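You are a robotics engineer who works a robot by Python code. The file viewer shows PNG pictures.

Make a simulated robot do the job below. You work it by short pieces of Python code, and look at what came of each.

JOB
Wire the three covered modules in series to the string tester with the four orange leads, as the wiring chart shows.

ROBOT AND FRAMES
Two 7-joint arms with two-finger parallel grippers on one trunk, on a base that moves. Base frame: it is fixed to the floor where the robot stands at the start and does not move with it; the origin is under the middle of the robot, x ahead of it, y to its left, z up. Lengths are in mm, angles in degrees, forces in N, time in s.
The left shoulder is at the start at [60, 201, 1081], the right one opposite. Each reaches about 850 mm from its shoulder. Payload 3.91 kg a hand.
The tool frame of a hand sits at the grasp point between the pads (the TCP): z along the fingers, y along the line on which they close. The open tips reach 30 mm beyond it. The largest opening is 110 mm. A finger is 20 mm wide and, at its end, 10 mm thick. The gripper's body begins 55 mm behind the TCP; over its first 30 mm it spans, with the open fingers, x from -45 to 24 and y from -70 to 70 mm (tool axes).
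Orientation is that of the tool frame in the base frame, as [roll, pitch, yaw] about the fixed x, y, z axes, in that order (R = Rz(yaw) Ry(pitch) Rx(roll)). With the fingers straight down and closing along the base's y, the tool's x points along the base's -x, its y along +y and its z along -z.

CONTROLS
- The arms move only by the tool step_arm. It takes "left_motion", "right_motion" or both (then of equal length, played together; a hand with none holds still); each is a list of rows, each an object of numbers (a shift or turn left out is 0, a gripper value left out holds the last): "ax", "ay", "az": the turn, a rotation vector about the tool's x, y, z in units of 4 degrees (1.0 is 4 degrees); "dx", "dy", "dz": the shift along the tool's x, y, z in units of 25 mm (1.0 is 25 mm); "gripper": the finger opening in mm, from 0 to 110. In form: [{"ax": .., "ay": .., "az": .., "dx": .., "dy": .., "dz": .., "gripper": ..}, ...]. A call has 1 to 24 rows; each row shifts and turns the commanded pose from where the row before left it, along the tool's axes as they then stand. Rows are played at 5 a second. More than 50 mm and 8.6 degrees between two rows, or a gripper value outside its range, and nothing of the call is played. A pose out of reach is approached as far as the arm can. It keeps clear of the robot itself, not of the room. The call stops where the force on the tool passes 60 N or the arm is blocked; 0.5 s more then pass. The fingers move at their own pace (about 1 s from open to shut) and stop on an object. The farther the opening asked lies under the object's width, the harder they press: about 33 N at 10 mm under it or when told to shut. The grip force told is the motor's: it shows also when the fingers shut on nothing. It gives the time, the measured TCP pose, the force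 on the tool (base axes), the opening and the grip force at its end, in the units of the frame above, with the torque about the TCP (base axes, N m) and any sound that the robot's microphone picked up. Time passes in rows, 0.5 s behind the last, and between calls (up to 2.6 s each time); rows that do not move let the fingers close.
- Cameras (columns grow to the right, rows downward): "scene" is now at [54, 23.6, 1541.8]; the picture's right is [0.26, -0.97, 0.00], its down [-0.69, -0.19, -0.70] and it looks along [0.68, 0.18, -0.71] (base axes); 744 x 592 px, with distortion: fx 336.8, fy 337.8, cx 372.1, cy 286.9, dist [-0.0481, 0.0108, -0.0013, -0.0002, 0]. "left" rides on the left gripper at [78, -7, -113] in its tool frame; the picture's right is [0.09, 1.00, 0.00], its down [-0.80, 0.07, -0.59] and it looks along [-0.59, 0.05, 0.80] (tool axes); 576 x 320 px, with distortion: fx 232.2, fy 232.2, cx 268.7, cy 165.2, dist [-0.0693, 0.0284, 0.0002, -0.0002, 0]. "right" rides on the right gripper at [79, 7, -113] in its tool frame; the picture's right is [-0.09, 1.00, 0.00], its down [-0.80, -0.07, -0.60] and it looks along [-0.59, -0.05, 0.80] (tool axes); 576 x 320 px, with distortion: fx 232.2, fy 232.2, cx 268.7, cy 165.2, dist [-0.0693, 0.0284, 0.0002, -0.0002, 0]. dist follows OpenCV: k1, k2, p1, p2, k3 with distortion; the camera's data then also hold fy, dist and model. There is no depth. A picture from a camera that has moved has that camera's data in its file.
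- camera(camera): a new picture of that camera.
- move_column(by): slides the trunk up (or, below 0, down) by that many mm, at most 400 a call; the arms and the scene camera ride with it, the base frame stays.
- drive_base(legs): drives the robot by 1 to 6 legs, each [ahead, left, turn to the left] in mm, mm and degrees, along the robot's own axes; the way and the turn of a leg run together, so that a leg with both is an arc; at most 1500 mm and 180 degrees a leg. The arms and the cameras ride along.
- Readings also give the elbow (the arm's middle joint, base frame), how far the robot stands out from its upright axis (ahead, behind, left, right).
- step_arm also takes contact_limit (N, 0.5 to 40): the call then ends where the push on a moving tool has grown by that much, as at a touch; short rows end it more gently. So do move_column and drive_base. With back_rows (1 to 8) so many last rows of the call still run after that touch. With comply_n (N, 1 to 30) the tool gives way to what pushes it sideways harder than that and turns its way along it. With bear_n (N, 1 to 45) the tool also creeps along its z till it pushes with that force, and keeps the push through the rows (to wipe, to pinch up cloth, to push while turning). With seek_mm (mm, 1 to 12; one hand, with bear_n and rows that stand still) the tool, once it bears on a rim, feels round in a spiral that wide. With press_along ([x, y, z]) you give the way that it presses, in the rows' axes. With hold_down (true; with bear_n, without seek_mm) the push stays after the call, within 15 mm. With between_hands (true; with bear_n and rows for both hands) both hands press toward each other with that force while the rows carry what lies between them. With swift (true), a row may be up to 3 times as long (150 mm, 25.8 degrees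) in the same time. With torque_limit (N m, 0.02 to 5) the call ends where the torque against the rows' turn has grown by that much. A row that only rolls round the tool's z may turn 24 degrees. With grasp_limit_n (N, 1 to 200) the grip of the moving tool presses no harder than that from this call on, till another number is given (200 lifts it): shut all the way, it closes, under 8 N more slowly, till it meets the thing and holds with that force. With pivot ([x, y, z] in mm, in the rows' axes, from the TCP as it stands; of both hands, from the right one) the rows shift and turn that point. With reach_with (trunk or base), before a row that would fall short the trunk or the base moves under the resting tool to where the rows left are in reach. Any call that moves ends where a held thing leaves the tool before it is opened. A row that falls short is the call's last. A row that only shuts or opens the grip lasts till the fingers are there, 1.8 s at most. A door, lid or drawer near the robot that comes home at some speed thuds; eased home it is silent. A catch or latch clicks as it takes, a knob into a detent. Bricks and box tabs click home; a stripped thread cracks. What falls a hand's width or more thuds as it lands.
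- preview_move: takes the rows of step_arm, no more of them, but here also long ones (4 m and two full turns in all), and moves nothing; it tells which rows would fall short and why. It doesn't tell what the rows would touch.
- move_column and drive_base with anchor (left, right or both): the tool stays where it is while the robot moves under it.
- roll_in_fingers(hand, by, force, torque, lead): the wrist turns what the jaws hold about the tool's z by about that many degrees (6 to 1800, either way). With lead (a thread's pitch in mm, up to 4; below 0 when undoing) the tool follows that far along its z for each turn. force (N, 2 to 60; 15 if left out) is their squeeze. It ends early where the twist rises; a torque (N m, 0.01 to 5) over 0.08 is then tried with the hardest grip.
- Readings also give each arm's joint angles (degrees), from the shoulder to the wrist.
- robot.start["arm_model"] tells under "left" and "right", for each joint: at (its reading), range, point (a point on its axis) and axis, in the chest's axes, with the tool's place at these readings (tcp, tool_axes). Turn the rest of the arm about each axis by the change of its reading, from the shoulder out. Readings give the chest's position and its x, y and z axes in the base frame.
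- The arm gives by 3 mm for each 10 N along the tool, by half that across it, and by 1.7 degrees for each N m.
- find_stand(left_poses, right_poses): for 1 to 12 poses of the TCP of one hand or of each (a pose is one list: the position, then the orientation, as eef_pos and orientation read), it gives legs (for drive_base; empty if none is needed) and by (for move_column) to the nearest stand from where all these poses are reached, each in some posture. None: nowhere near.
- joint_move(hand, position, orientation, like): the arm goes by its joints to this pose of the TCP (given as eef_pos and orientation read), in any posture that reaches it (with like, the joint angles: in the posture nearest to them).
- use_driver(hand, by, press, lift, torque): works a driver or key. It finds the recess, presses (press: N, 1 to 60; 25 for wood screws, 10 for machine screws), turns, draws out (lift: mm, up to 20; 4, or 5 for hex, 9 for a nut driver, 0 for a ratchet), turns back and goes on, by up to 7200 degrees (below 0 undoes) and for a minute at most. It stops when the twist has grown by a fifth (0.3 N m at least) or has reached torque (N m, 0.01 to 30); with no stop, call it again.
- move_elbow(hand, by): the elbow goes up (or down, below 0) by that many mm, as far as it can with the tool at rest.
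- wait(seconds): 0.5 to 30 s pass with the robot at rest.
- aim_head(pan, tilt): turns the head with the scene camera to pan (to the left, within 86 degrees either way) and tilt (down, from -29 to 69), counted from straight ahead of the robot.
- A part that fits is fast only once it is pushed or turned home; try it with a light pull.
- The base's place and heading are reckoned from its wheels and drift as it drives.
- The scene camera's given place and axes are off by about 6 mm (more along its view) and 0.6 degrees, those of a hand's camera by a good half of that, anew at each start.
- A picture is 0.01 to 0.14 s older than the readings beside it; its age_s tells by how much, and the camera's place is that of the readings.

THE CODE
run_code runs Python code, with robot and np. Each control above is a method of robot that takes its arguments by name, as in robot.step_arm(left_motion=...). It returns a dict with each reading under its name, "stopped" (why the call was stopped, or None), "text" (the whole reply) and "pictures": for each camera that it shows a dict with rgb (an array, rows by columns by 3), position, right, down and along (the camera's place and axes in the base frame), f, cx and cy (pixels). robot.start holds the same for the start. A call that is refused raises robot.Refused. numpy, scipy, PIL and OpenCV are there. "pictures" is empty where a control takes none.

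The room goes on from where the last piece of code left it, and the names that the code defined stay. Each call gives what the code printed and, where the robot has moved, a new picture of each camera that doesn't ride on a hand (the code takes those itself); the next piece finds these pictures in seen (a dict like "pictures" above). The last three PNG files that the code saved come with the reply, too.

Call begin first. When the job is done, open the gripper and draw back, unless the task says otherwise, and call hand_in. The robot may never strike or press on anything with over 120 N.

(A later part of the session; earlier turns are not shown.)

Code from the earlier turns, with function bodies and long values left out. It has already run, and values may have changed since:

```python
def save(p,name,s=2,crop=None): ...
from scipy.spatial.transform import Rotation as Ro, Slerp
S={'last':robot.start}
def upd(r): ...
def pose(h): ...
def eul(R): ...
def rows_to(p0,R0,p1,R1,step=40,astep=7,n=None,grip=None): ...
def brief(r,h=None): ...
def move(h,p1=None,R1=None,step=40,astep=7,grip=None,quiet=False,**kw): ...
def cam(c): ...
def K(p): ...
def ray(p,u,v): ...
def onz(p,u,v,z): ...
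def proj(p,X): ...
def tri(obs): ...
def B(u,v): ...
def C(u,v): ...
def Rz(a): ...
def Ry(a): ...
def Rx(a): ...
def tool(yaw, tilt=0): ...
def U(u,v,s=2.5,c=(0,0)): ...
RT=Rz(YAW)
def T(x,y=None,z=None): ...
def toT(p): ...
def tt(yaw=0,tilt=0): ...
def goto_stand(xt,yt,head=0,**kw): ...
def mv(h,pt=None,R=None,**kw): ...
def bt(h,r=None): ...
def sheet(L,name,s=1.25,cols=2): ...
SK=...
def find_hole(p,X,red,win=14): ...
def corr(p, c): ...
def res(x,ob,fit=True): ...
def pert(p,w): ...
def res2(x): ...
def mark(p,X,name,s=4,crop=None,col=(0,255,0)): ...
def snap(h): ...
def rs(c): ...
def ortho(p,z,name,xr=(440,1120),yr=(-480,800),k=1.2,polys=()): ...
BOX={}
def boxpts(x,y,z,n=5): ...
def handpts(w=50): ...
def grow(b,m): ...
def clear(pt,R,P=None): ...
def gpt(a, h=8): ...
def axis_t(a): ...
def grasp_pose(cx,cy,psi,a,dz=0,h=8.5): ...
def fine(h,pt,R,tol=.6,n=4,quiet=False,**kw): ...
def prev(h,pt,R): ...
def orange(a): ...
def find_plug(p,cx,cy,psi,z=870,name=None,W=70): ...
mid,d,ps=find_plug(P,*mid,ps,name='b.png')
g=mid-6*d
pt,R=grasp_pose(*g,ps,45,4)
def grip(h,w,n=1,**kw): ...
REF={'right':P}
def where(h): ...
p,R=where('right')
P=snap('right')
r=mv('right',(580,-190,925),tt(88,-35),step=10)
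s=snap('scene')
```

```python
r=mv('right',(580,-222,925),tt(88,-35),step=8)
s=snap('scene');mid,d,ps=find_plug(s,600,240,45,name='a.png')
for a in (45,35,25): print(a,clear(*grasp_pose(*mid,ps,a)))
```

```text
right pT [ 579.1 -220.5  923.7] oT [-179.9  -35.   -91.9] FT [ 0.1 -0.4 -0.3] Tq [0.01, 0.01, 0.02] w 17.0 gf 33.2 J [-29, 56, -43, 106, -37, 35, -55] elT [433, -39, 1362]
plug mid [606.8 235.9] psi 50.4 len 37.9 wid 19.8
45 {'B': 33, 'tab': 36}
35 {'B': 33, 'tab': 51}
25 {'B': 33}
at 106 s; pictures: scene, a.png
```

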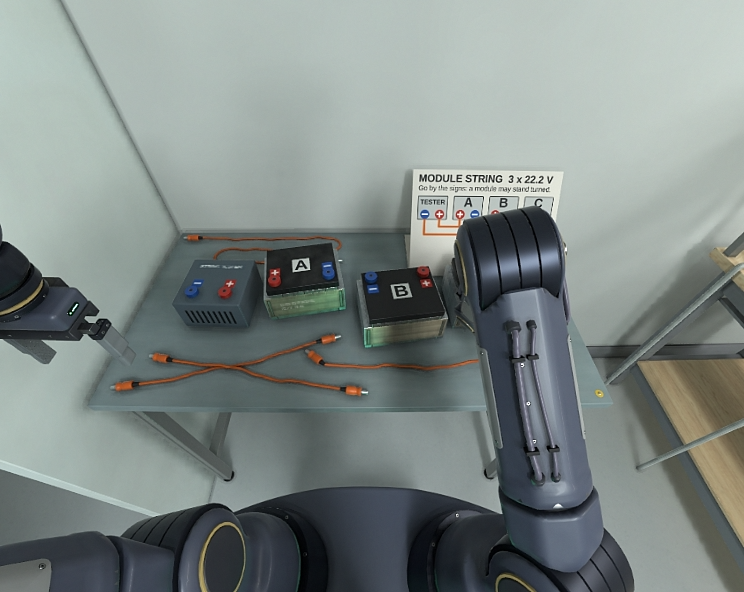

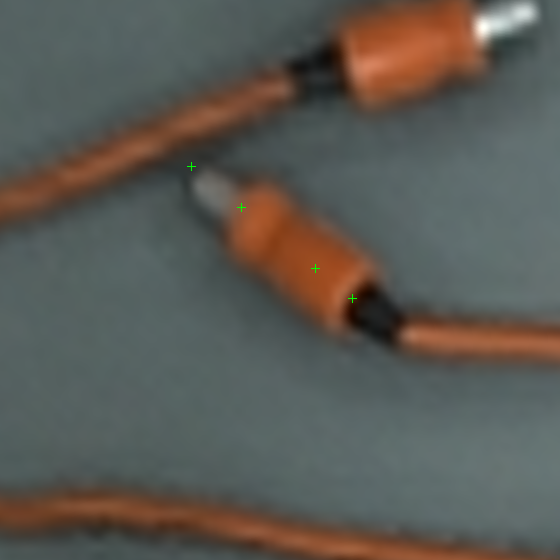

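```python
g=mid-6*d
pt,R=grasp_pose(*g,ps,45,70)
r=mv('left',(520,330,1130),tt(-65,-15),grip=44)
prev('left',pt,R)
r=mv('left',pt,R,step=30,astep=6);fine('left',pt,R)
P=snap('left');mid,d,ps=find_plug(P,*mid,ps,name='b.png');mark(P,[T(*g,870)],'c.png',2.5);
```

```text
left pT [ 520.6  330.  1129.8] oT [179.7 -15.1 115. ] FT [ 0.8 -0.3  0.2] Tq [0.0, 0.0, 0.0] w 43.4 gf 0.0 J [-8, 15, 6, 104, -33, 80, -38] elT [278, 401, 1446]
every row is in reach
left pT [593.2 217.7 958.9] oT [179.9 -44.8  50.5] FT [-0.3 -0.4  0. ] Tq [0.0, -0.03, 0.01] w 43.4 gf 0.0 J [-27, 52, 3, 112, -84, 64, -32] elT [430, 257, 1372]
left pT [594.5 220.  959. ] oT [180.  -44.9  50.5] FT [-0.2 -0.8 -0.2] Tq [0.0, 0.01, 0.02] w 43.4 gf 0.1 J [-26, 52, 3, 112, -84, 64, -32] elT [431, 264, 1371]
plug mid [605.9 232.8] psi 54.3 len 36.3 wid 18.5
at 116 s; pictures: scene, b.png, c.png
```

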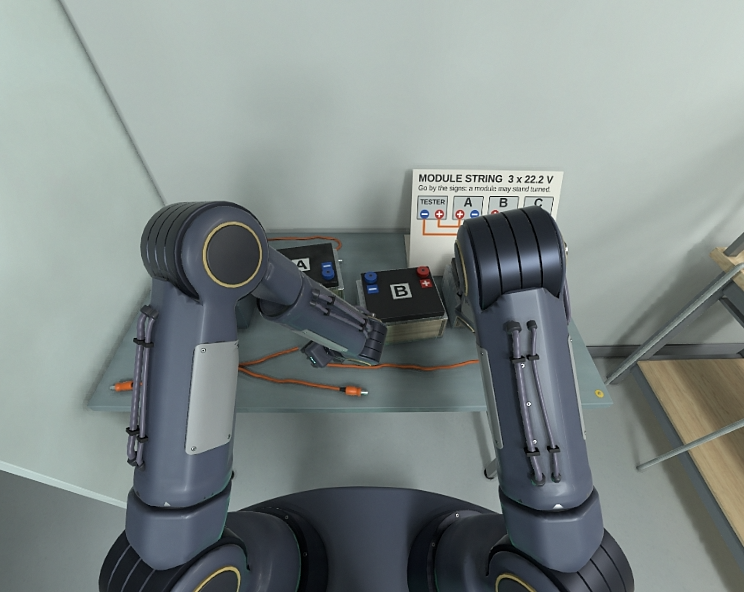

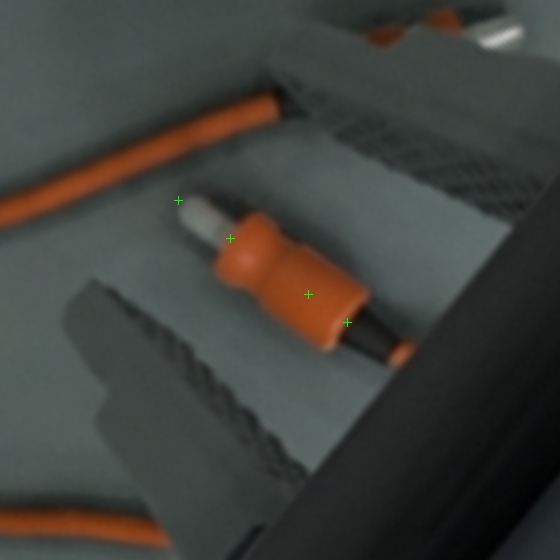

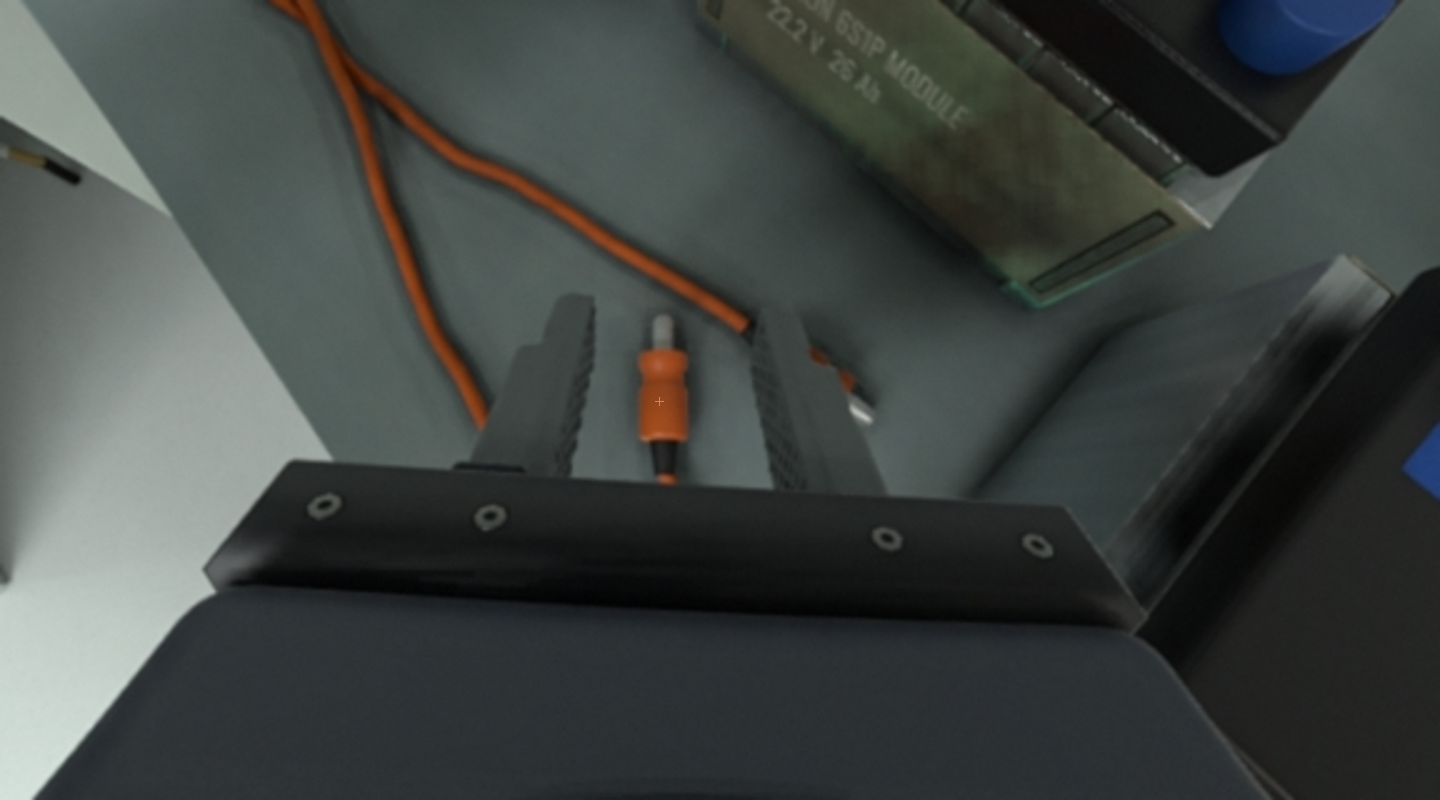

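```python
def take(h,mid,ps,a=45,back=6,zc=870):
    d=np.array([np.cos(np.radians(ps)),np.sin(np.radians(ps))]);g=mid-back*d
    pt,R=grasp_pose(*g,ps,a,14+zc-870);print('clear',clear(*grasp_pose(*g,ps,a)))
    r=mv(h,pt,R,step=15,contact_limit=6)
    if r['stopped']: return None
    fine(h,pt,R,quiet=True)
    P=snap(h);m2,d,ps2=find_plug(P,*mid,ps,z=zc,name='b.png')
    if np.linalg.norm(m2-mid)>6 or abs((ps2-ps+180)%360-180)>8: print('differs');return None
    ps=ps+((ps2-ps+180)%360-180)*.7;g=m2-back*d
    pt,R=grasp_pose(*g,ps,a,4+zc-870);fine(h,pt,R,quiet=True,tol=.8)
    r=mv(h,pt-[0,0,9],step=1,contact_limit=3)
    r=upd(robot.wait(seconds=.5))
    cz=(pose(h)[0]+pose(h)[1]@[-10,0,30])[2];print('corner z %.1f'%cz)
    if cz>zc-10+2.5: print('stopped high');return None
    r=move(h,pose(h)[0]+[0,0,.8],quiet=True)
    grip(h,0);r=upd(robot.wait(seconds=.5));bt(h)
    P=snap(h);save(P,'a.png',6,(180,70,360,220));REF[h]=P
    return P
P=take('left',mid,ps)
```

```text
clear {'B': 27, 'tab': 36}
left pT [594.6 216.2 905.9] oT [-179.8  -45.    54.2] FT [-0.1  0.5 -0.3] Tq [-0.03, -0.02, -0.03] w 43.4 gf 0.1 J [-26, 62, 1, 108, -86, 63, -25] elT [457, 230, 1328]
plug mid [605.4 231.8] psi 54.3 len 35.4 wid 17.3
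left pT [594.7 214.5 888. ] oT [-179.9  -44.9   54.2] FT [ 0.1  0.7 -0.5] Tq [-0.02, 0.01, 0.01] w 43.4 gf 0.0 J [-26, 65, 0, 106, -87, 62, -23] elT [464, 222, 1316]
STOPPED stopped in row 8 (left hand): the force on the tool changed by as much as was asked; the commanded pose now lies on the row's line, as far along as the tool got
corner z 859.8
left pT [594.6 214.8 888.5] oT [-179.7  -44.9   54.1] FT [1.  0.4 0.6] Tq [0.03, -0.01, 0.02] w 17.4 gf 32.8 J [-26, 65, 0, 106, -87, 62, -23] elT [464, 222, 1316]
left pT [594.5 214.7 888.5] oT [-179.7  -45.    53.9] FT [-0.5  0.8  1.1] Tq [0.03, -0.01, 0.0] w 17.4 gf 33.4 J [-26, 65, 0, 106, -87, 62, -23] elT [464, 222, 1316]
at 130 s; pictures: scene, b.png, a.png
```

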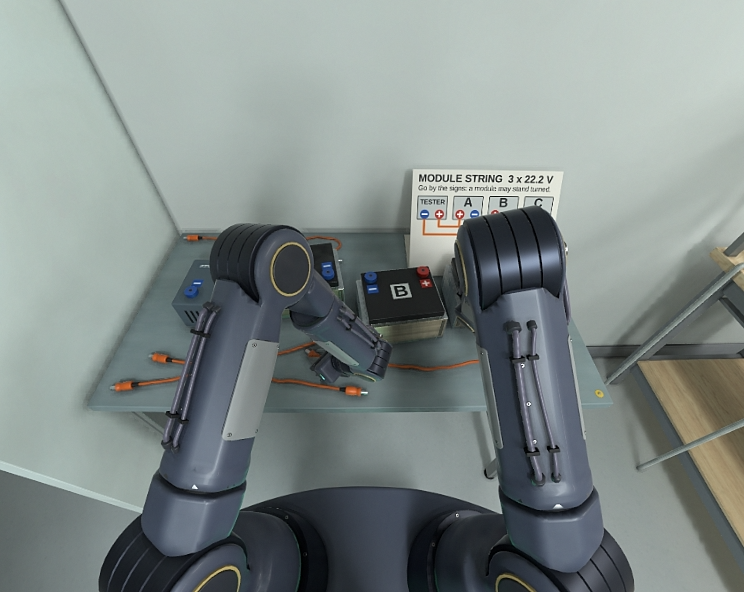

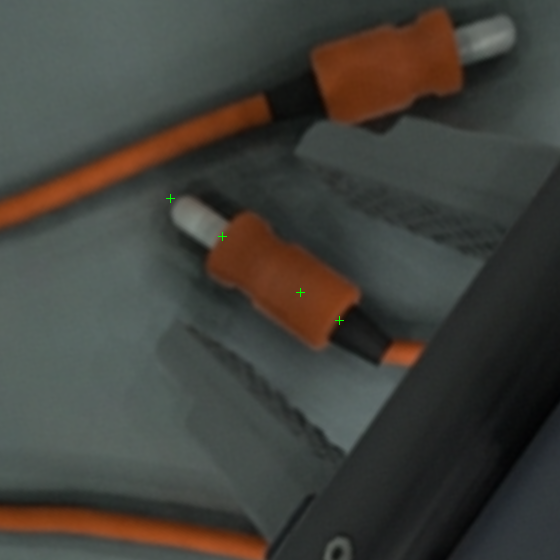

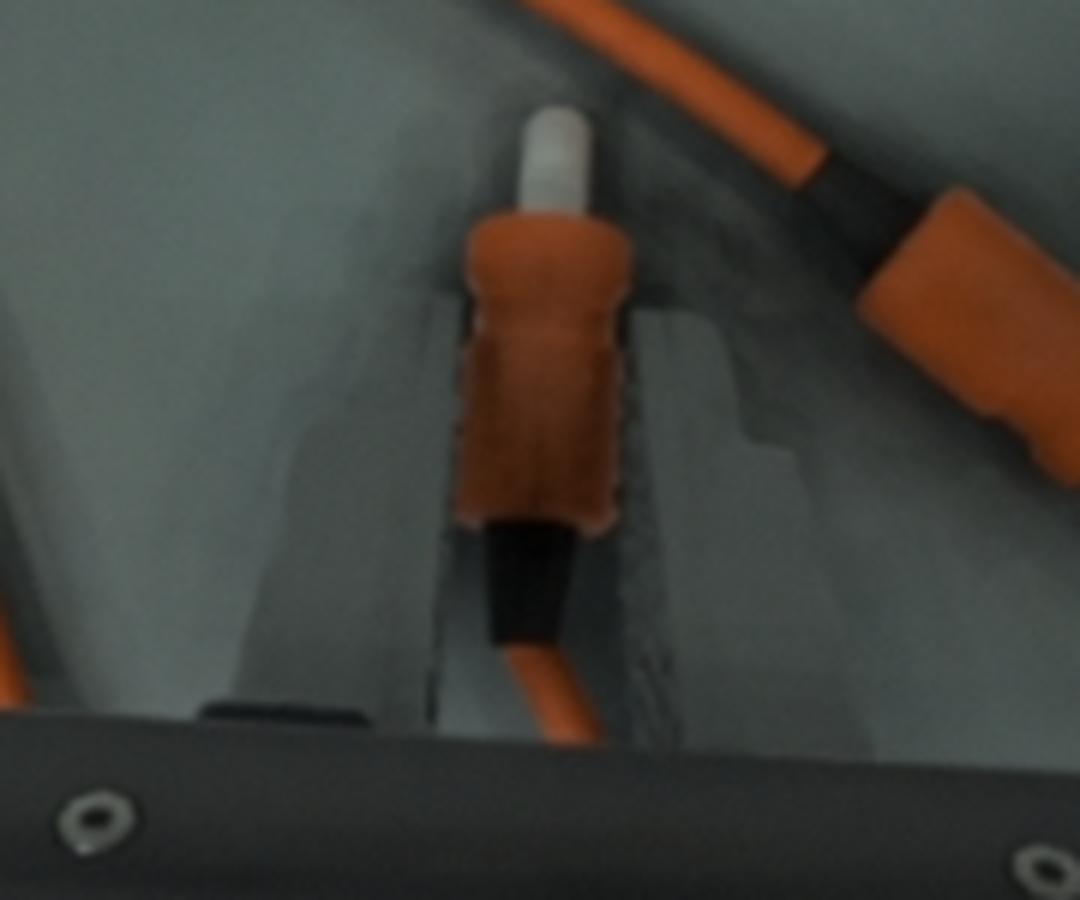

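```python
AG={'left':45,'right':45}
def hinge(h,p,R): return p+R@(gpt(AG[h],9.5)-25*axis_t(AG[h]))
def mv2(pl,Rl,pr,Rr,step=25,astep=5,maxd=None,**kw):
    (p0,R0),(q0,Q0)=pose('left'),pose('right')
    pl=p0 if pl is None else T(pl);pr=q0 if pr is None else T(pr);Rl=R0 if Rl is None else Rl;Rr=Q0 if Rr is None else Rr
    n=max(len(rows_to(p0,R0,pl,Rl,step,astep)),len(rows_to(q0,Q0,pr,Rr,step,astep)))
    sl=Slerp([0,1],Ro.from_matrix([R0,Rl]));sr=Slerp([0,1],Ro.from_matrix([Q0,Rr]))
    ds=[np.linalg.norm(hinge('left',p0+(pl-p0)*t,sl(t).as_matrix())-hinge('right',q0+(pr-q0)*t,sr(t).as_matrix())) for t in np.linspace(0,1,6)]
    print('hinge dist',np.round(ds).tolist())
    if maxd and max(ds[1:])>maxd: raise Exception('too far')
    L=rows_to(p0,R0,pl,Rl,n=n);Rr_=rows_to(q0,Q0,pr,Rr,n=n)
    for i in range(0,n,24):
        r=upd(robot.step_arm(left_motion=L[i:i+24],right_motion=Rr_[i:i+24],**kw))
        if r['stopped']:break
    bt('left');bt('right');return r
r=mv2((590,205,970),None,(575,-190,990),tt(80,-25),maxd=420)
r=mv2((580,230,1050),tt(-85,-10),(580,-130,1060),tt(60,-5),maxd=400)
r=mv2((600,240,1100),tt(-40,15),(600,-80,1100),tt(30,15),maxd=400)
r=mv2((640,230,1120),tt(0,30),(640,-60,1120),tt(0,30),maxd=400)
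PL=snap('left');PR=snap('right');sheet([PL,PR],'a.png',1.5)
s=snap('scene');save(s,'c.png',4,(230,170,570,400))
```

```text
hinge dist [417.0, 408.0, 399.0, 389.0, 380.0, 371.0]
left pT [588.3 206.3 973.6] oT [-179.7  -45.    53.9] FT [-0.4  0.6 -0.2] Tq [0.03, -0.0, 0.0] w 17.4 gf 32.9 J [-29, 52, 4, 109, -78, 67, -33] elT [428, 249, 1373]
right pT [ 576.3 -188.4  991.2] oT [179.9 -24.9 -99.7] FT [ 0.1 -1.4 -1.1] Tq [-0.01, -0.02, -0.01] w 17.0 gf 33.0 J [-30, 41, -38, 104, -28, 49, -61] elT [382, -86, 1410]
hinge dist [370.0, 360.0, 349.0, 340.0, 331.0, 323.0]
left pT [ 582.1  229.8 1047.3] oT [-179.8   -9.6   95.4] FT [ 1.   0.1 -1. ] Tq [0.01, 0.01, -0.01] w 17.4 gf 32.9 J [-10, 34, 13, 99, -38, 67, -42] elT [376, 368, 1411]
right pT [ 578.6 -129.8 1058.6] oT [-179.7   -5.  -120.2] FT [ 0.5 -0.5 -0.7] Tq [-0.03, 0.04, -0.01] w 17.0 gf 32.3 J [-30, 28, -33, 101, -11, 58, -53] elT [327, -130, 1442]
hinge dist [323.0, 315.0, 309.0, 304.0, 299.0, 295.0]
left pT [ 599.9  239.1 1099.1] oT [179.7  15.2 139.7] FT [-0.1  0.3 -1. ] Tq [-0.0, -0.01, -0.01] w 17.4 gf 32.9 J [-4, 20, 10, 104, -22, 49, -15] elT [303, 401, 1434]
right pT [ 599.9  -79.3 1101.3] oT [-180.    14.9 -150.3] FT [ 0.5 -0.6 -1.2] Tq [0.01, 0.04, -0.01] w 17.0 gf 33.1 J [-39, 21, -38, 105, 0, 46, -28] elT [286, -139, 1456]
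hinge dist [294.0, 292.0, 292.0, 291.0, 290.0, 290.0]
left pT [ 639.1  230.2 1120.5] oT [179.8  29.9 180. ] FT [-0.4  0.5 -0.5] Tq [0.0, 0.01, 0.03] w 17.4 gf 33.2 J [-24, 20, -6, 107, -44, 37, 46] elT [295, 364, 1449]
right pT [ 639.8  -60.2 1119. ] oT [-180.    29.8 -179.7] FT [ 0.1 -0.2 -0.1] Tq [0.01, 0.06, 0.06] w 17.0 gf 33.3 J [-57, 26, -53, 108, -5, 28, 10] elT [273, -88, 1462]
at 141 s; pictures: scene, a.png, c.png
```

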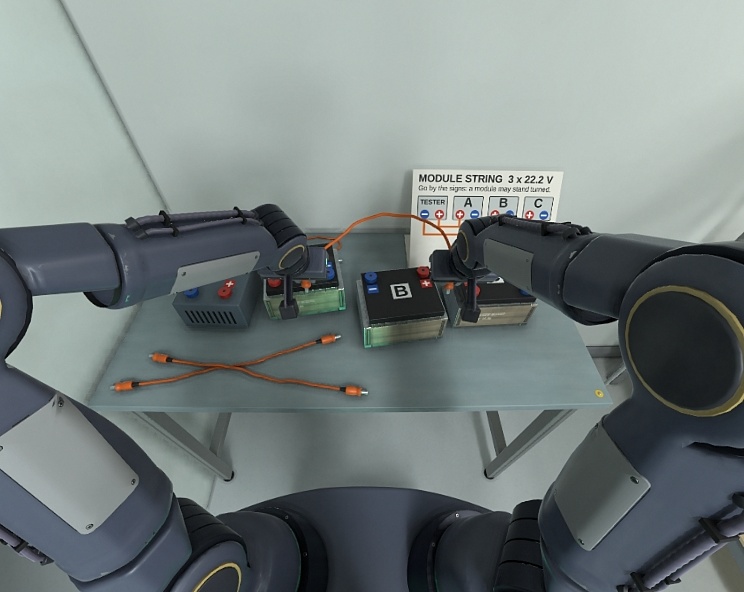

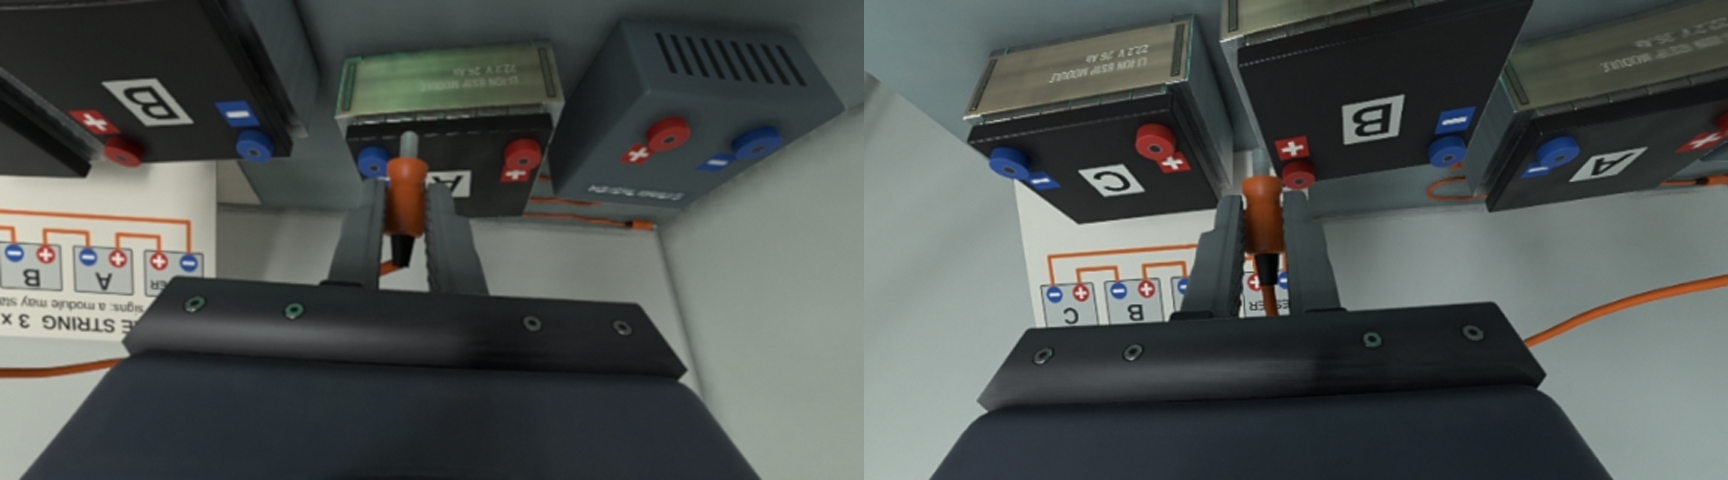

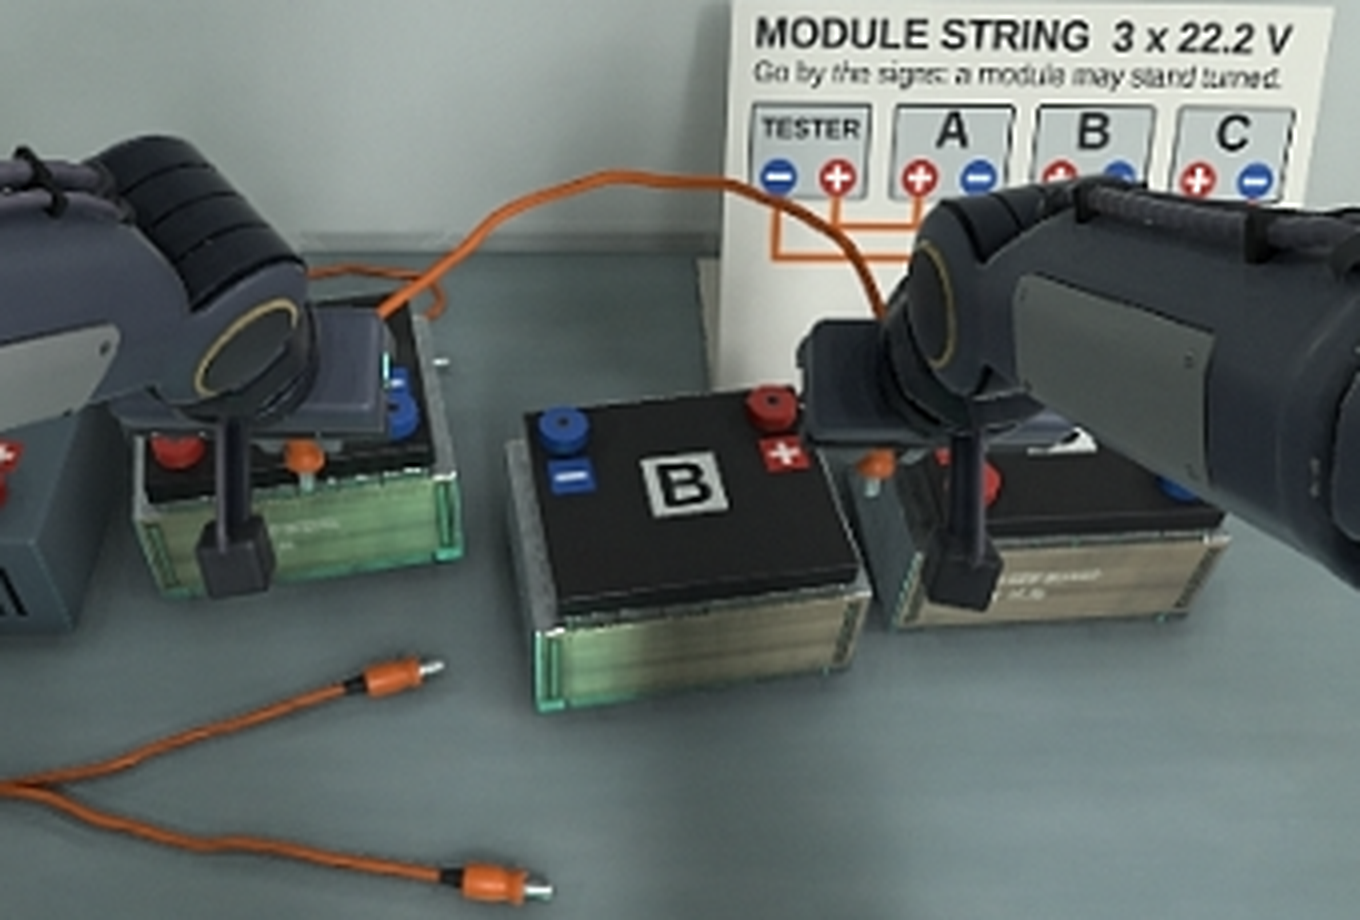

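```python
def tip_from_ref(h,u,v):
    P=REF[h];X=onz(P,*U(u,v,6,(180,70)),870);tp,R=P['tool'];return R.T@(X-tp),R.T@np.array([0,0,1.])
for h,tipuv,back in (('right',(508,170),(528,598)),('left',(558,105),(533,525))):
    t,up=tip_from_ref(h,*tipuv);b,_=tip_from_ref(h,*back);print(h,t,b,np.linalg.norm(t-b),np.round(up,3).tolist(),gpt(45,9.5)+38*axis_t(45))
r=mv2((640,190,1100),tt(-40,45),(640,-20,1100),tt(40,45),maxd=400)
robot.wait(seconds=1);upd(robot.wait(seconds=.5))
PL=snap('left');PR=snap('right')
def model(h,tip=None,ax=None):
    tp,R=pose(h);ax=axis_t(AG[h]) if ax is None else ax;tip=gpt(AG[h],9.5)+38*ax if tip is None else tip
    return np.array([tp+R@(tip-s*ax) for s in (0,14,50,63)])
for P,h,nm in((PL,'right','a.png'),(PR,'left','b.png')):
    X=model(h);u,v=proj(P,X[2])[0];c=(int(u-50),max(0,int(v-50)),int(u+50),max(0,int(v-50))+90);print(c);mark(P,X,nm,10,c)
sheet([PL,PR],'c.png',1.5)
```

```text
right [21.6  0.7 48.8] [-15.2   0.1  12.4] 51.7726569318525 [0.703, 0.001, -0.711] [23.6  0.  50.2]
left [25.1  0.1 51.3] [-11.4   0.3  14.8] 51.58495282664596 [0.707, -0.004, -0.707] [23.6  0.  50.2]
hinge dist [290.0, 269.0, 247.0, 226.0, 206.0, 186.0]
left pT [ 641.1  190.2 1101.3] oT [-179.9   45.   140. ] FT [-0.2  0.4 -0.8] Tq [0.04, 0.04, 0.01] w 17.4 gf 32.9 J [16, 23, 30, 114, -26, 12, -13] elT [319, 440, 1415]
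right pT [ 640.   -19.3 1099.4] oT [-179.9   45.3 -139.8] FT [ 0.3 -0.1 -0.7] Tq [-0.0, 0.03, 0.04] w 17.0 gf 33.1 J [5, 19, 11, 114, 20, 14, -60] elT [300, -220, 1433]
(91, 117, 191, 207)
(343, 122, 443, 212)
at 145 s; pictures: scene, a.png, b.png, c.png
```

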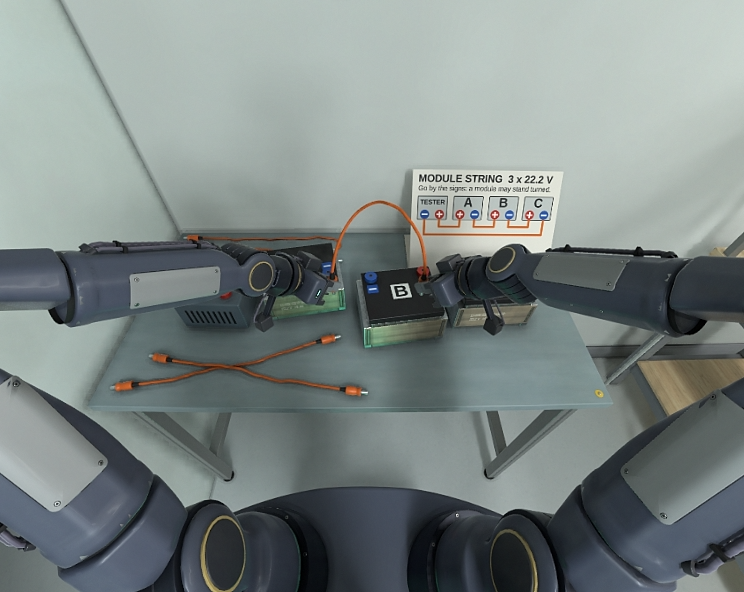

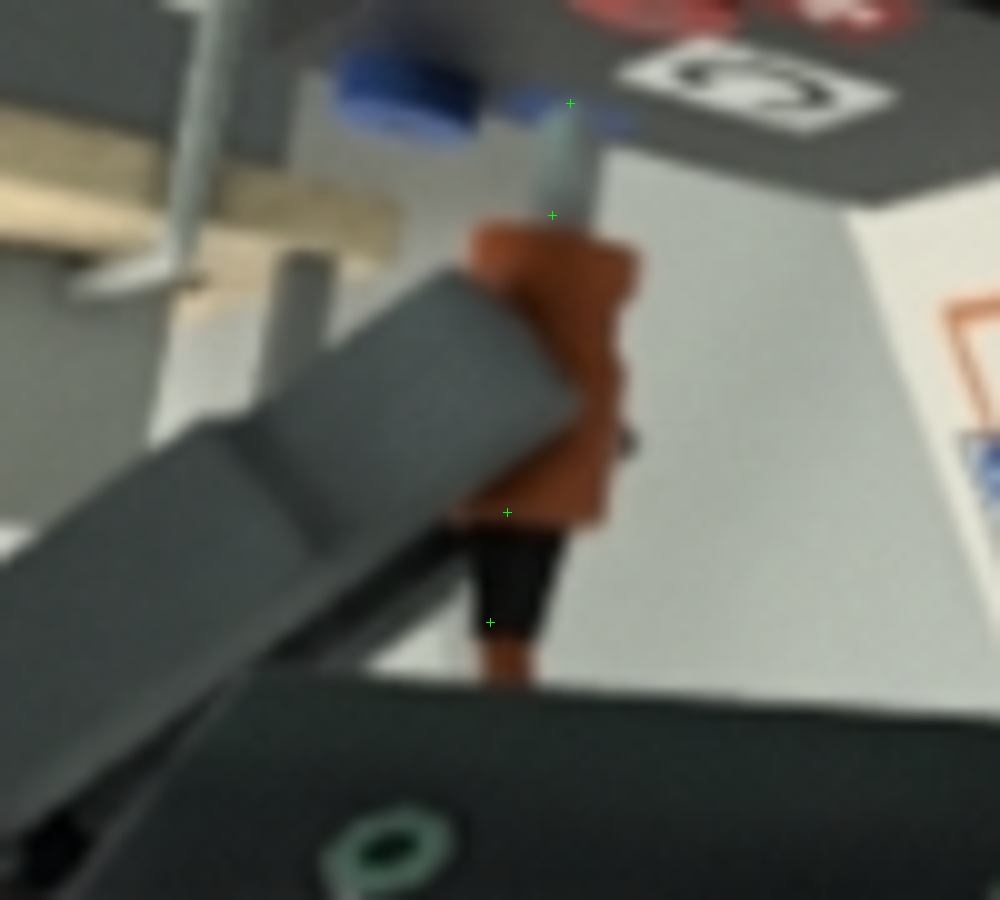

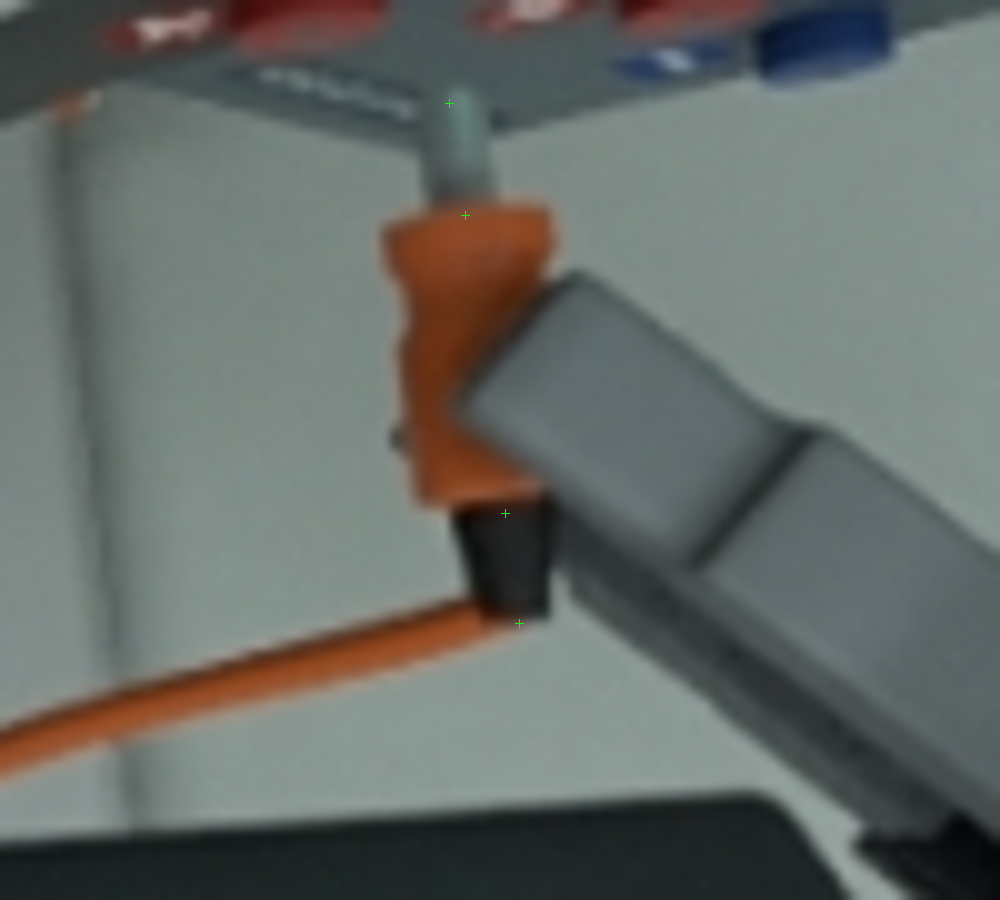

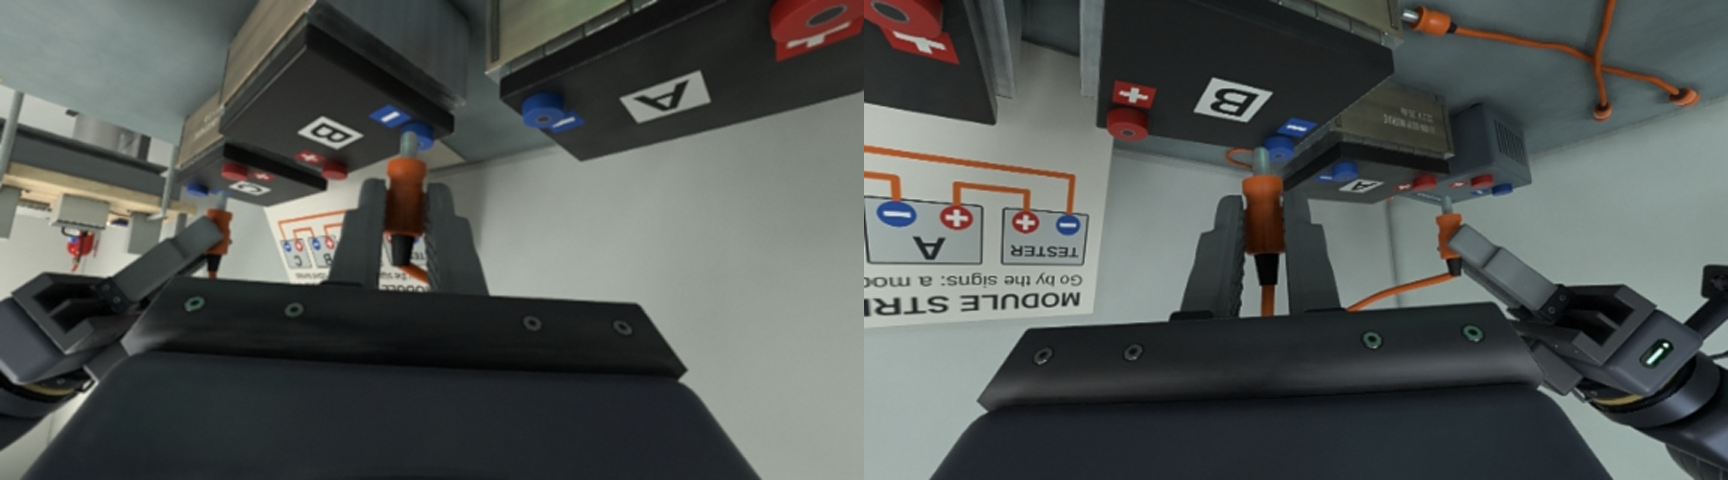

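```python
TIP={'right':np.array([21.6,.4,48.8]),'left':np.array([25.1,.1,51.3])}
AX={'right':axis_t(45),'left':axis_t(45)}
def ins_pose(h,n,yaw,up,off=(0,0)):
    R=tt(yaw,90-np.degrees(np.arctan2(AX[h][2],AX[h][0])))
    return toT(SK[n])+[off[0],off[1],up]-RT.T@R@TIP[h],R
def tipT(h): 
    p,R=pose(h);return toT(p+R@TIP[h])
print(clear(*ins_pose('left','A-',-20,-15)),clear(*ins_pose('right','B+',20,-15)))
r=mv2(*ins_pose('left','A-',-20,60),*ins_pose('right','B+',20,60),maxd=400)
r=mv2(*ins_pose('left','A-',-20,25),*ins_pose('right','B+',20,12),maxd=400,step=15)
fine('right',*ins_pose('right','B+',20,12));fine('left',*ins_pose('left','A-',-20,25))
PL=snap('left');PR=snap('right')
def aim(P,h,n,nm,s=8,w=50):
    tp,R=pose(h);tip=tp+R@TIP[h];X=np.array([SK[n],tip,tip-R@AX[h]*15.5,tip-R@AX[h]*51.5]);u,v=proj(P,SK[n])[0]
    c=(int(u-w),max(0,int(v-30)),int(u+w),max(0,int(v-30))+100);mark(P,X,nm,s,c)
    f=find_hole(P,SK[n],n[1]=='+',win=7);print(n,'pred',(round(u,1),round(v,1)),'found',None if f is None else np.round(f,1),'crop',c,'tip-socket',tipT(h)-toT(SK[n]))
aim(PR,'right','B+','a.png');aim(PL,'right','B+','b.png');aim(PL,'left','A-','c.png')
```

```text
{} {'B': 52}
hinge dist [185.0, 196.0, 207.0, 218.0, 229.0, 240.0]
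left pT [ 760.7  214.7 1099.8] oT [-179.7   45.1  160.6] FT [-0.4 -0.3 -0.2] Tq [0.01, 0.01, 0.02] w 17.4 gf 33.2 J [-10, 34, -1, 93, -31, 13, 10] elT [375, 368, 1409]
right pT [ 773.5  -37.9 1098.2] oT [-179.5   44.6 -159.8] FT [-0.7  1.1  0.5] Tq [0.01, -0.0, -0.07] w 17.0 gf 32.7 J [-19, 36, -18, 90, 15, 14, -33] elT [378, -135, 1414]
hinge dist [240.0, 240.0, 240.0, 240.0, 240.0, 241.0]
left pT [ 762.5  212.8 1066.7] oT [179.7  44.9 159.5] FT [-0.2  0.1 -0.7] Tq [0.01, -0.0, 0.0] w 17.4 gf 33.0 J [-11, 37, -4, 94, -32, 8, 11] elT [393, 357, 1403]
right pT [ 771.6  -38.9 1048.3] oT [-179.9   45.  -160.1] FT [-0.2 -0.2 -0.4] Tq [-0.01, 0.03, -0.01] w 17.0 gf 32.7 J [-12, 40, -10, 93, 16, 6, -36] elT [400, -153, 1395]
right pT [ 772.9  -38.3 1048. ] oT [-179.9   45.  -160. ] FT [-0.2 -0.4  0.2] Tq [-0.0, 0.03, 0.0] w 17.0 gf 33.0 J [-12, 40, -11, 93, 16, 6, -36] elT [401, -149, 1396]
left pT [ 761.1  213.8 1066.1] oT [179.7  45.  159.6] FT [-0.5 -0.2  0.6] Tq [0.01, 0.01, -0.01] w 17.4 gf 32.9 J [-11, 37, -4, 95, -32, 8, 11] elT [391, 353, 1404]
B+ pred (np.float64(263.2), np.float64(82.6)) found [262.7  83.   92.7] crop (213, 52, 313, 152) tip-socket [ 0.7  0.1 10.9]
B+ pred (np.float64(72.8), np.float64(93.2)) found [71.3 93.6 15.6] crop (22, 63, 122, 163) tip-socket [ 0.7  0.1 10.9]
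A- pred (np.float64(275.3), np.float64(57.5)) found [274.6  56.7  94.9] crop (225, 27, 325, 127) tip-socket [-1.2 -0.3 24.9]
at 156 s; pictures: scene, a.png, b.png, c.png
```

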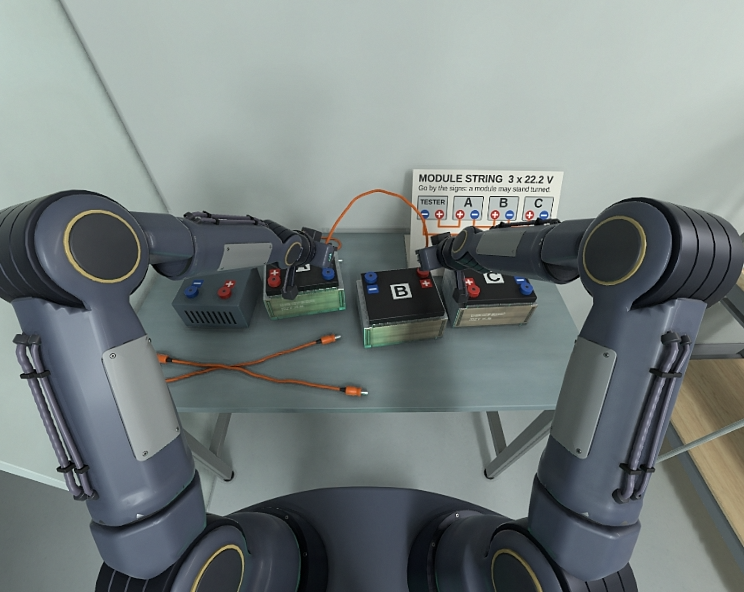

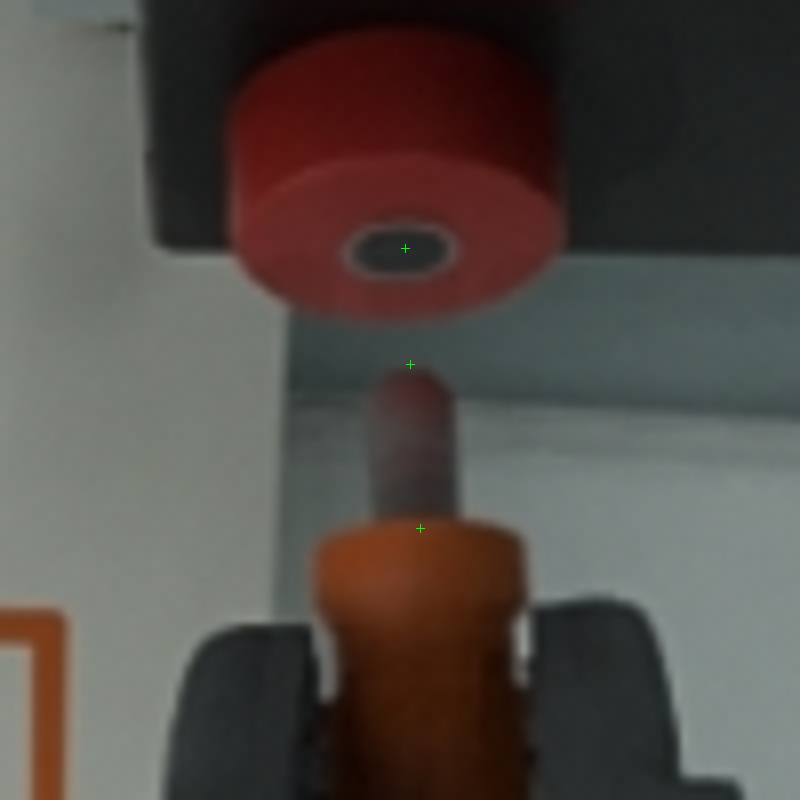

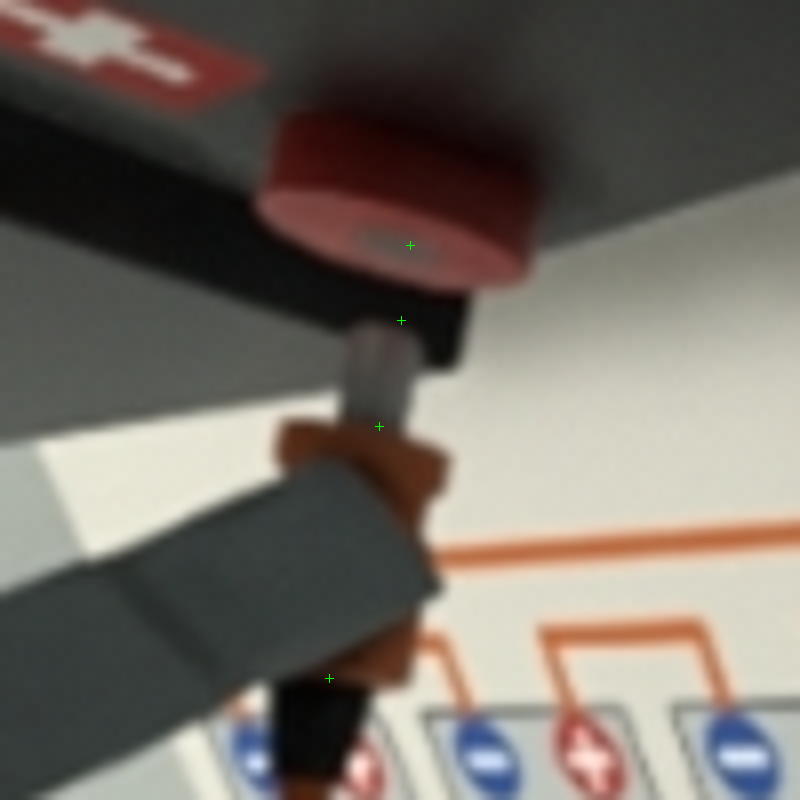

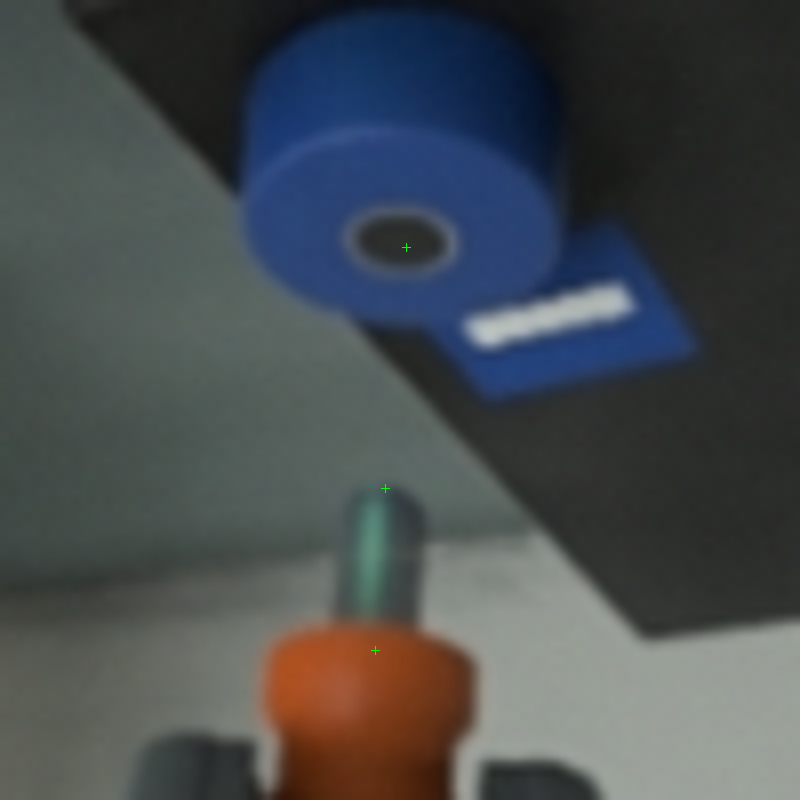

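```python
def rel(h,dT,step=1.,**kw):
    p,R=pose(h);rows=rows_to(p,R,p+T(dT),R,step);r=upd(robot.step_arm(**{h+'_motion':rows},**kw));return r
def st(h,n,r=None):
    r=r or S['last'];print('tip-socket',tipT(h)-toT(SK[n]),'F',toT(r[h+'_force']),'Tq',np.round(toT(r[h+'_ft_torque']),2).tolist(),'w',r[h+'_gripper_width'],r['stopped'] or '')
    for ln in r['text'].split('\n'):
        if any(w in ln.lower() for w in ['sound','heard','click','thud','microph']): print('  >>',ln)
r=rel('right',(-.5,-.5,-8),step=2);st('right','B+')
for i in range(5):
    r=rel('right',(0,0,-4),step=1,contact_limit=8);st('right','B+')
    if r['stopped']: break
PL=snap('left');PR=snap('right');aim(PR,'right','B+','a.png');aim(PL,'right','B+','b.png')
```

```text
tip-socket [0.1 0.7 4.8] F [ 0.2 -0.1  0. ] Tq [-0.01, 0.01, -0.02] w 17.0 
tip-socket [ 0.  -0.2  0.4] F [-0.9  0.9 -0.7] Tq [0.03, 0.01, 0.01] w 17.0 
tip-socket [-0.6 -0.5 -3.2] F [0.2 0.9 0.1] Tq [0.01, -0.02, 0.0] w 17.0 
tip-socket [-0.3  0.  -4.7] F [-0.3 -0.4  3.9] Tq [0.02, -0.0, 0.0] w 17.0 
tip-socket [-1.2  1.2 -8.8] F [-1.3  0.6  4.4] Tq [0.02, -0.02, 0.01] w 17.0 
tip-socket [ -0.6  -0.5 -10.9] F [-1.4 -0.7  9.3] Tq [0.04, -0.07, 0.01] w 17.0 
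B+ pred (np.float64(266.0), np.float64(114.8)) found None crop (216, 84, 316, 184) tip-socket [ -0.6  -0.5 -10.9]
B+ pred (np.float64(73.1), np.float64(93.2)) found [74.9 94.3  4.9] crop (23, 63, 123, 163) tip-socket [ -0.6  -0.5 -10.9]
at 163 s; pictures: scene, a.png, b.png
```

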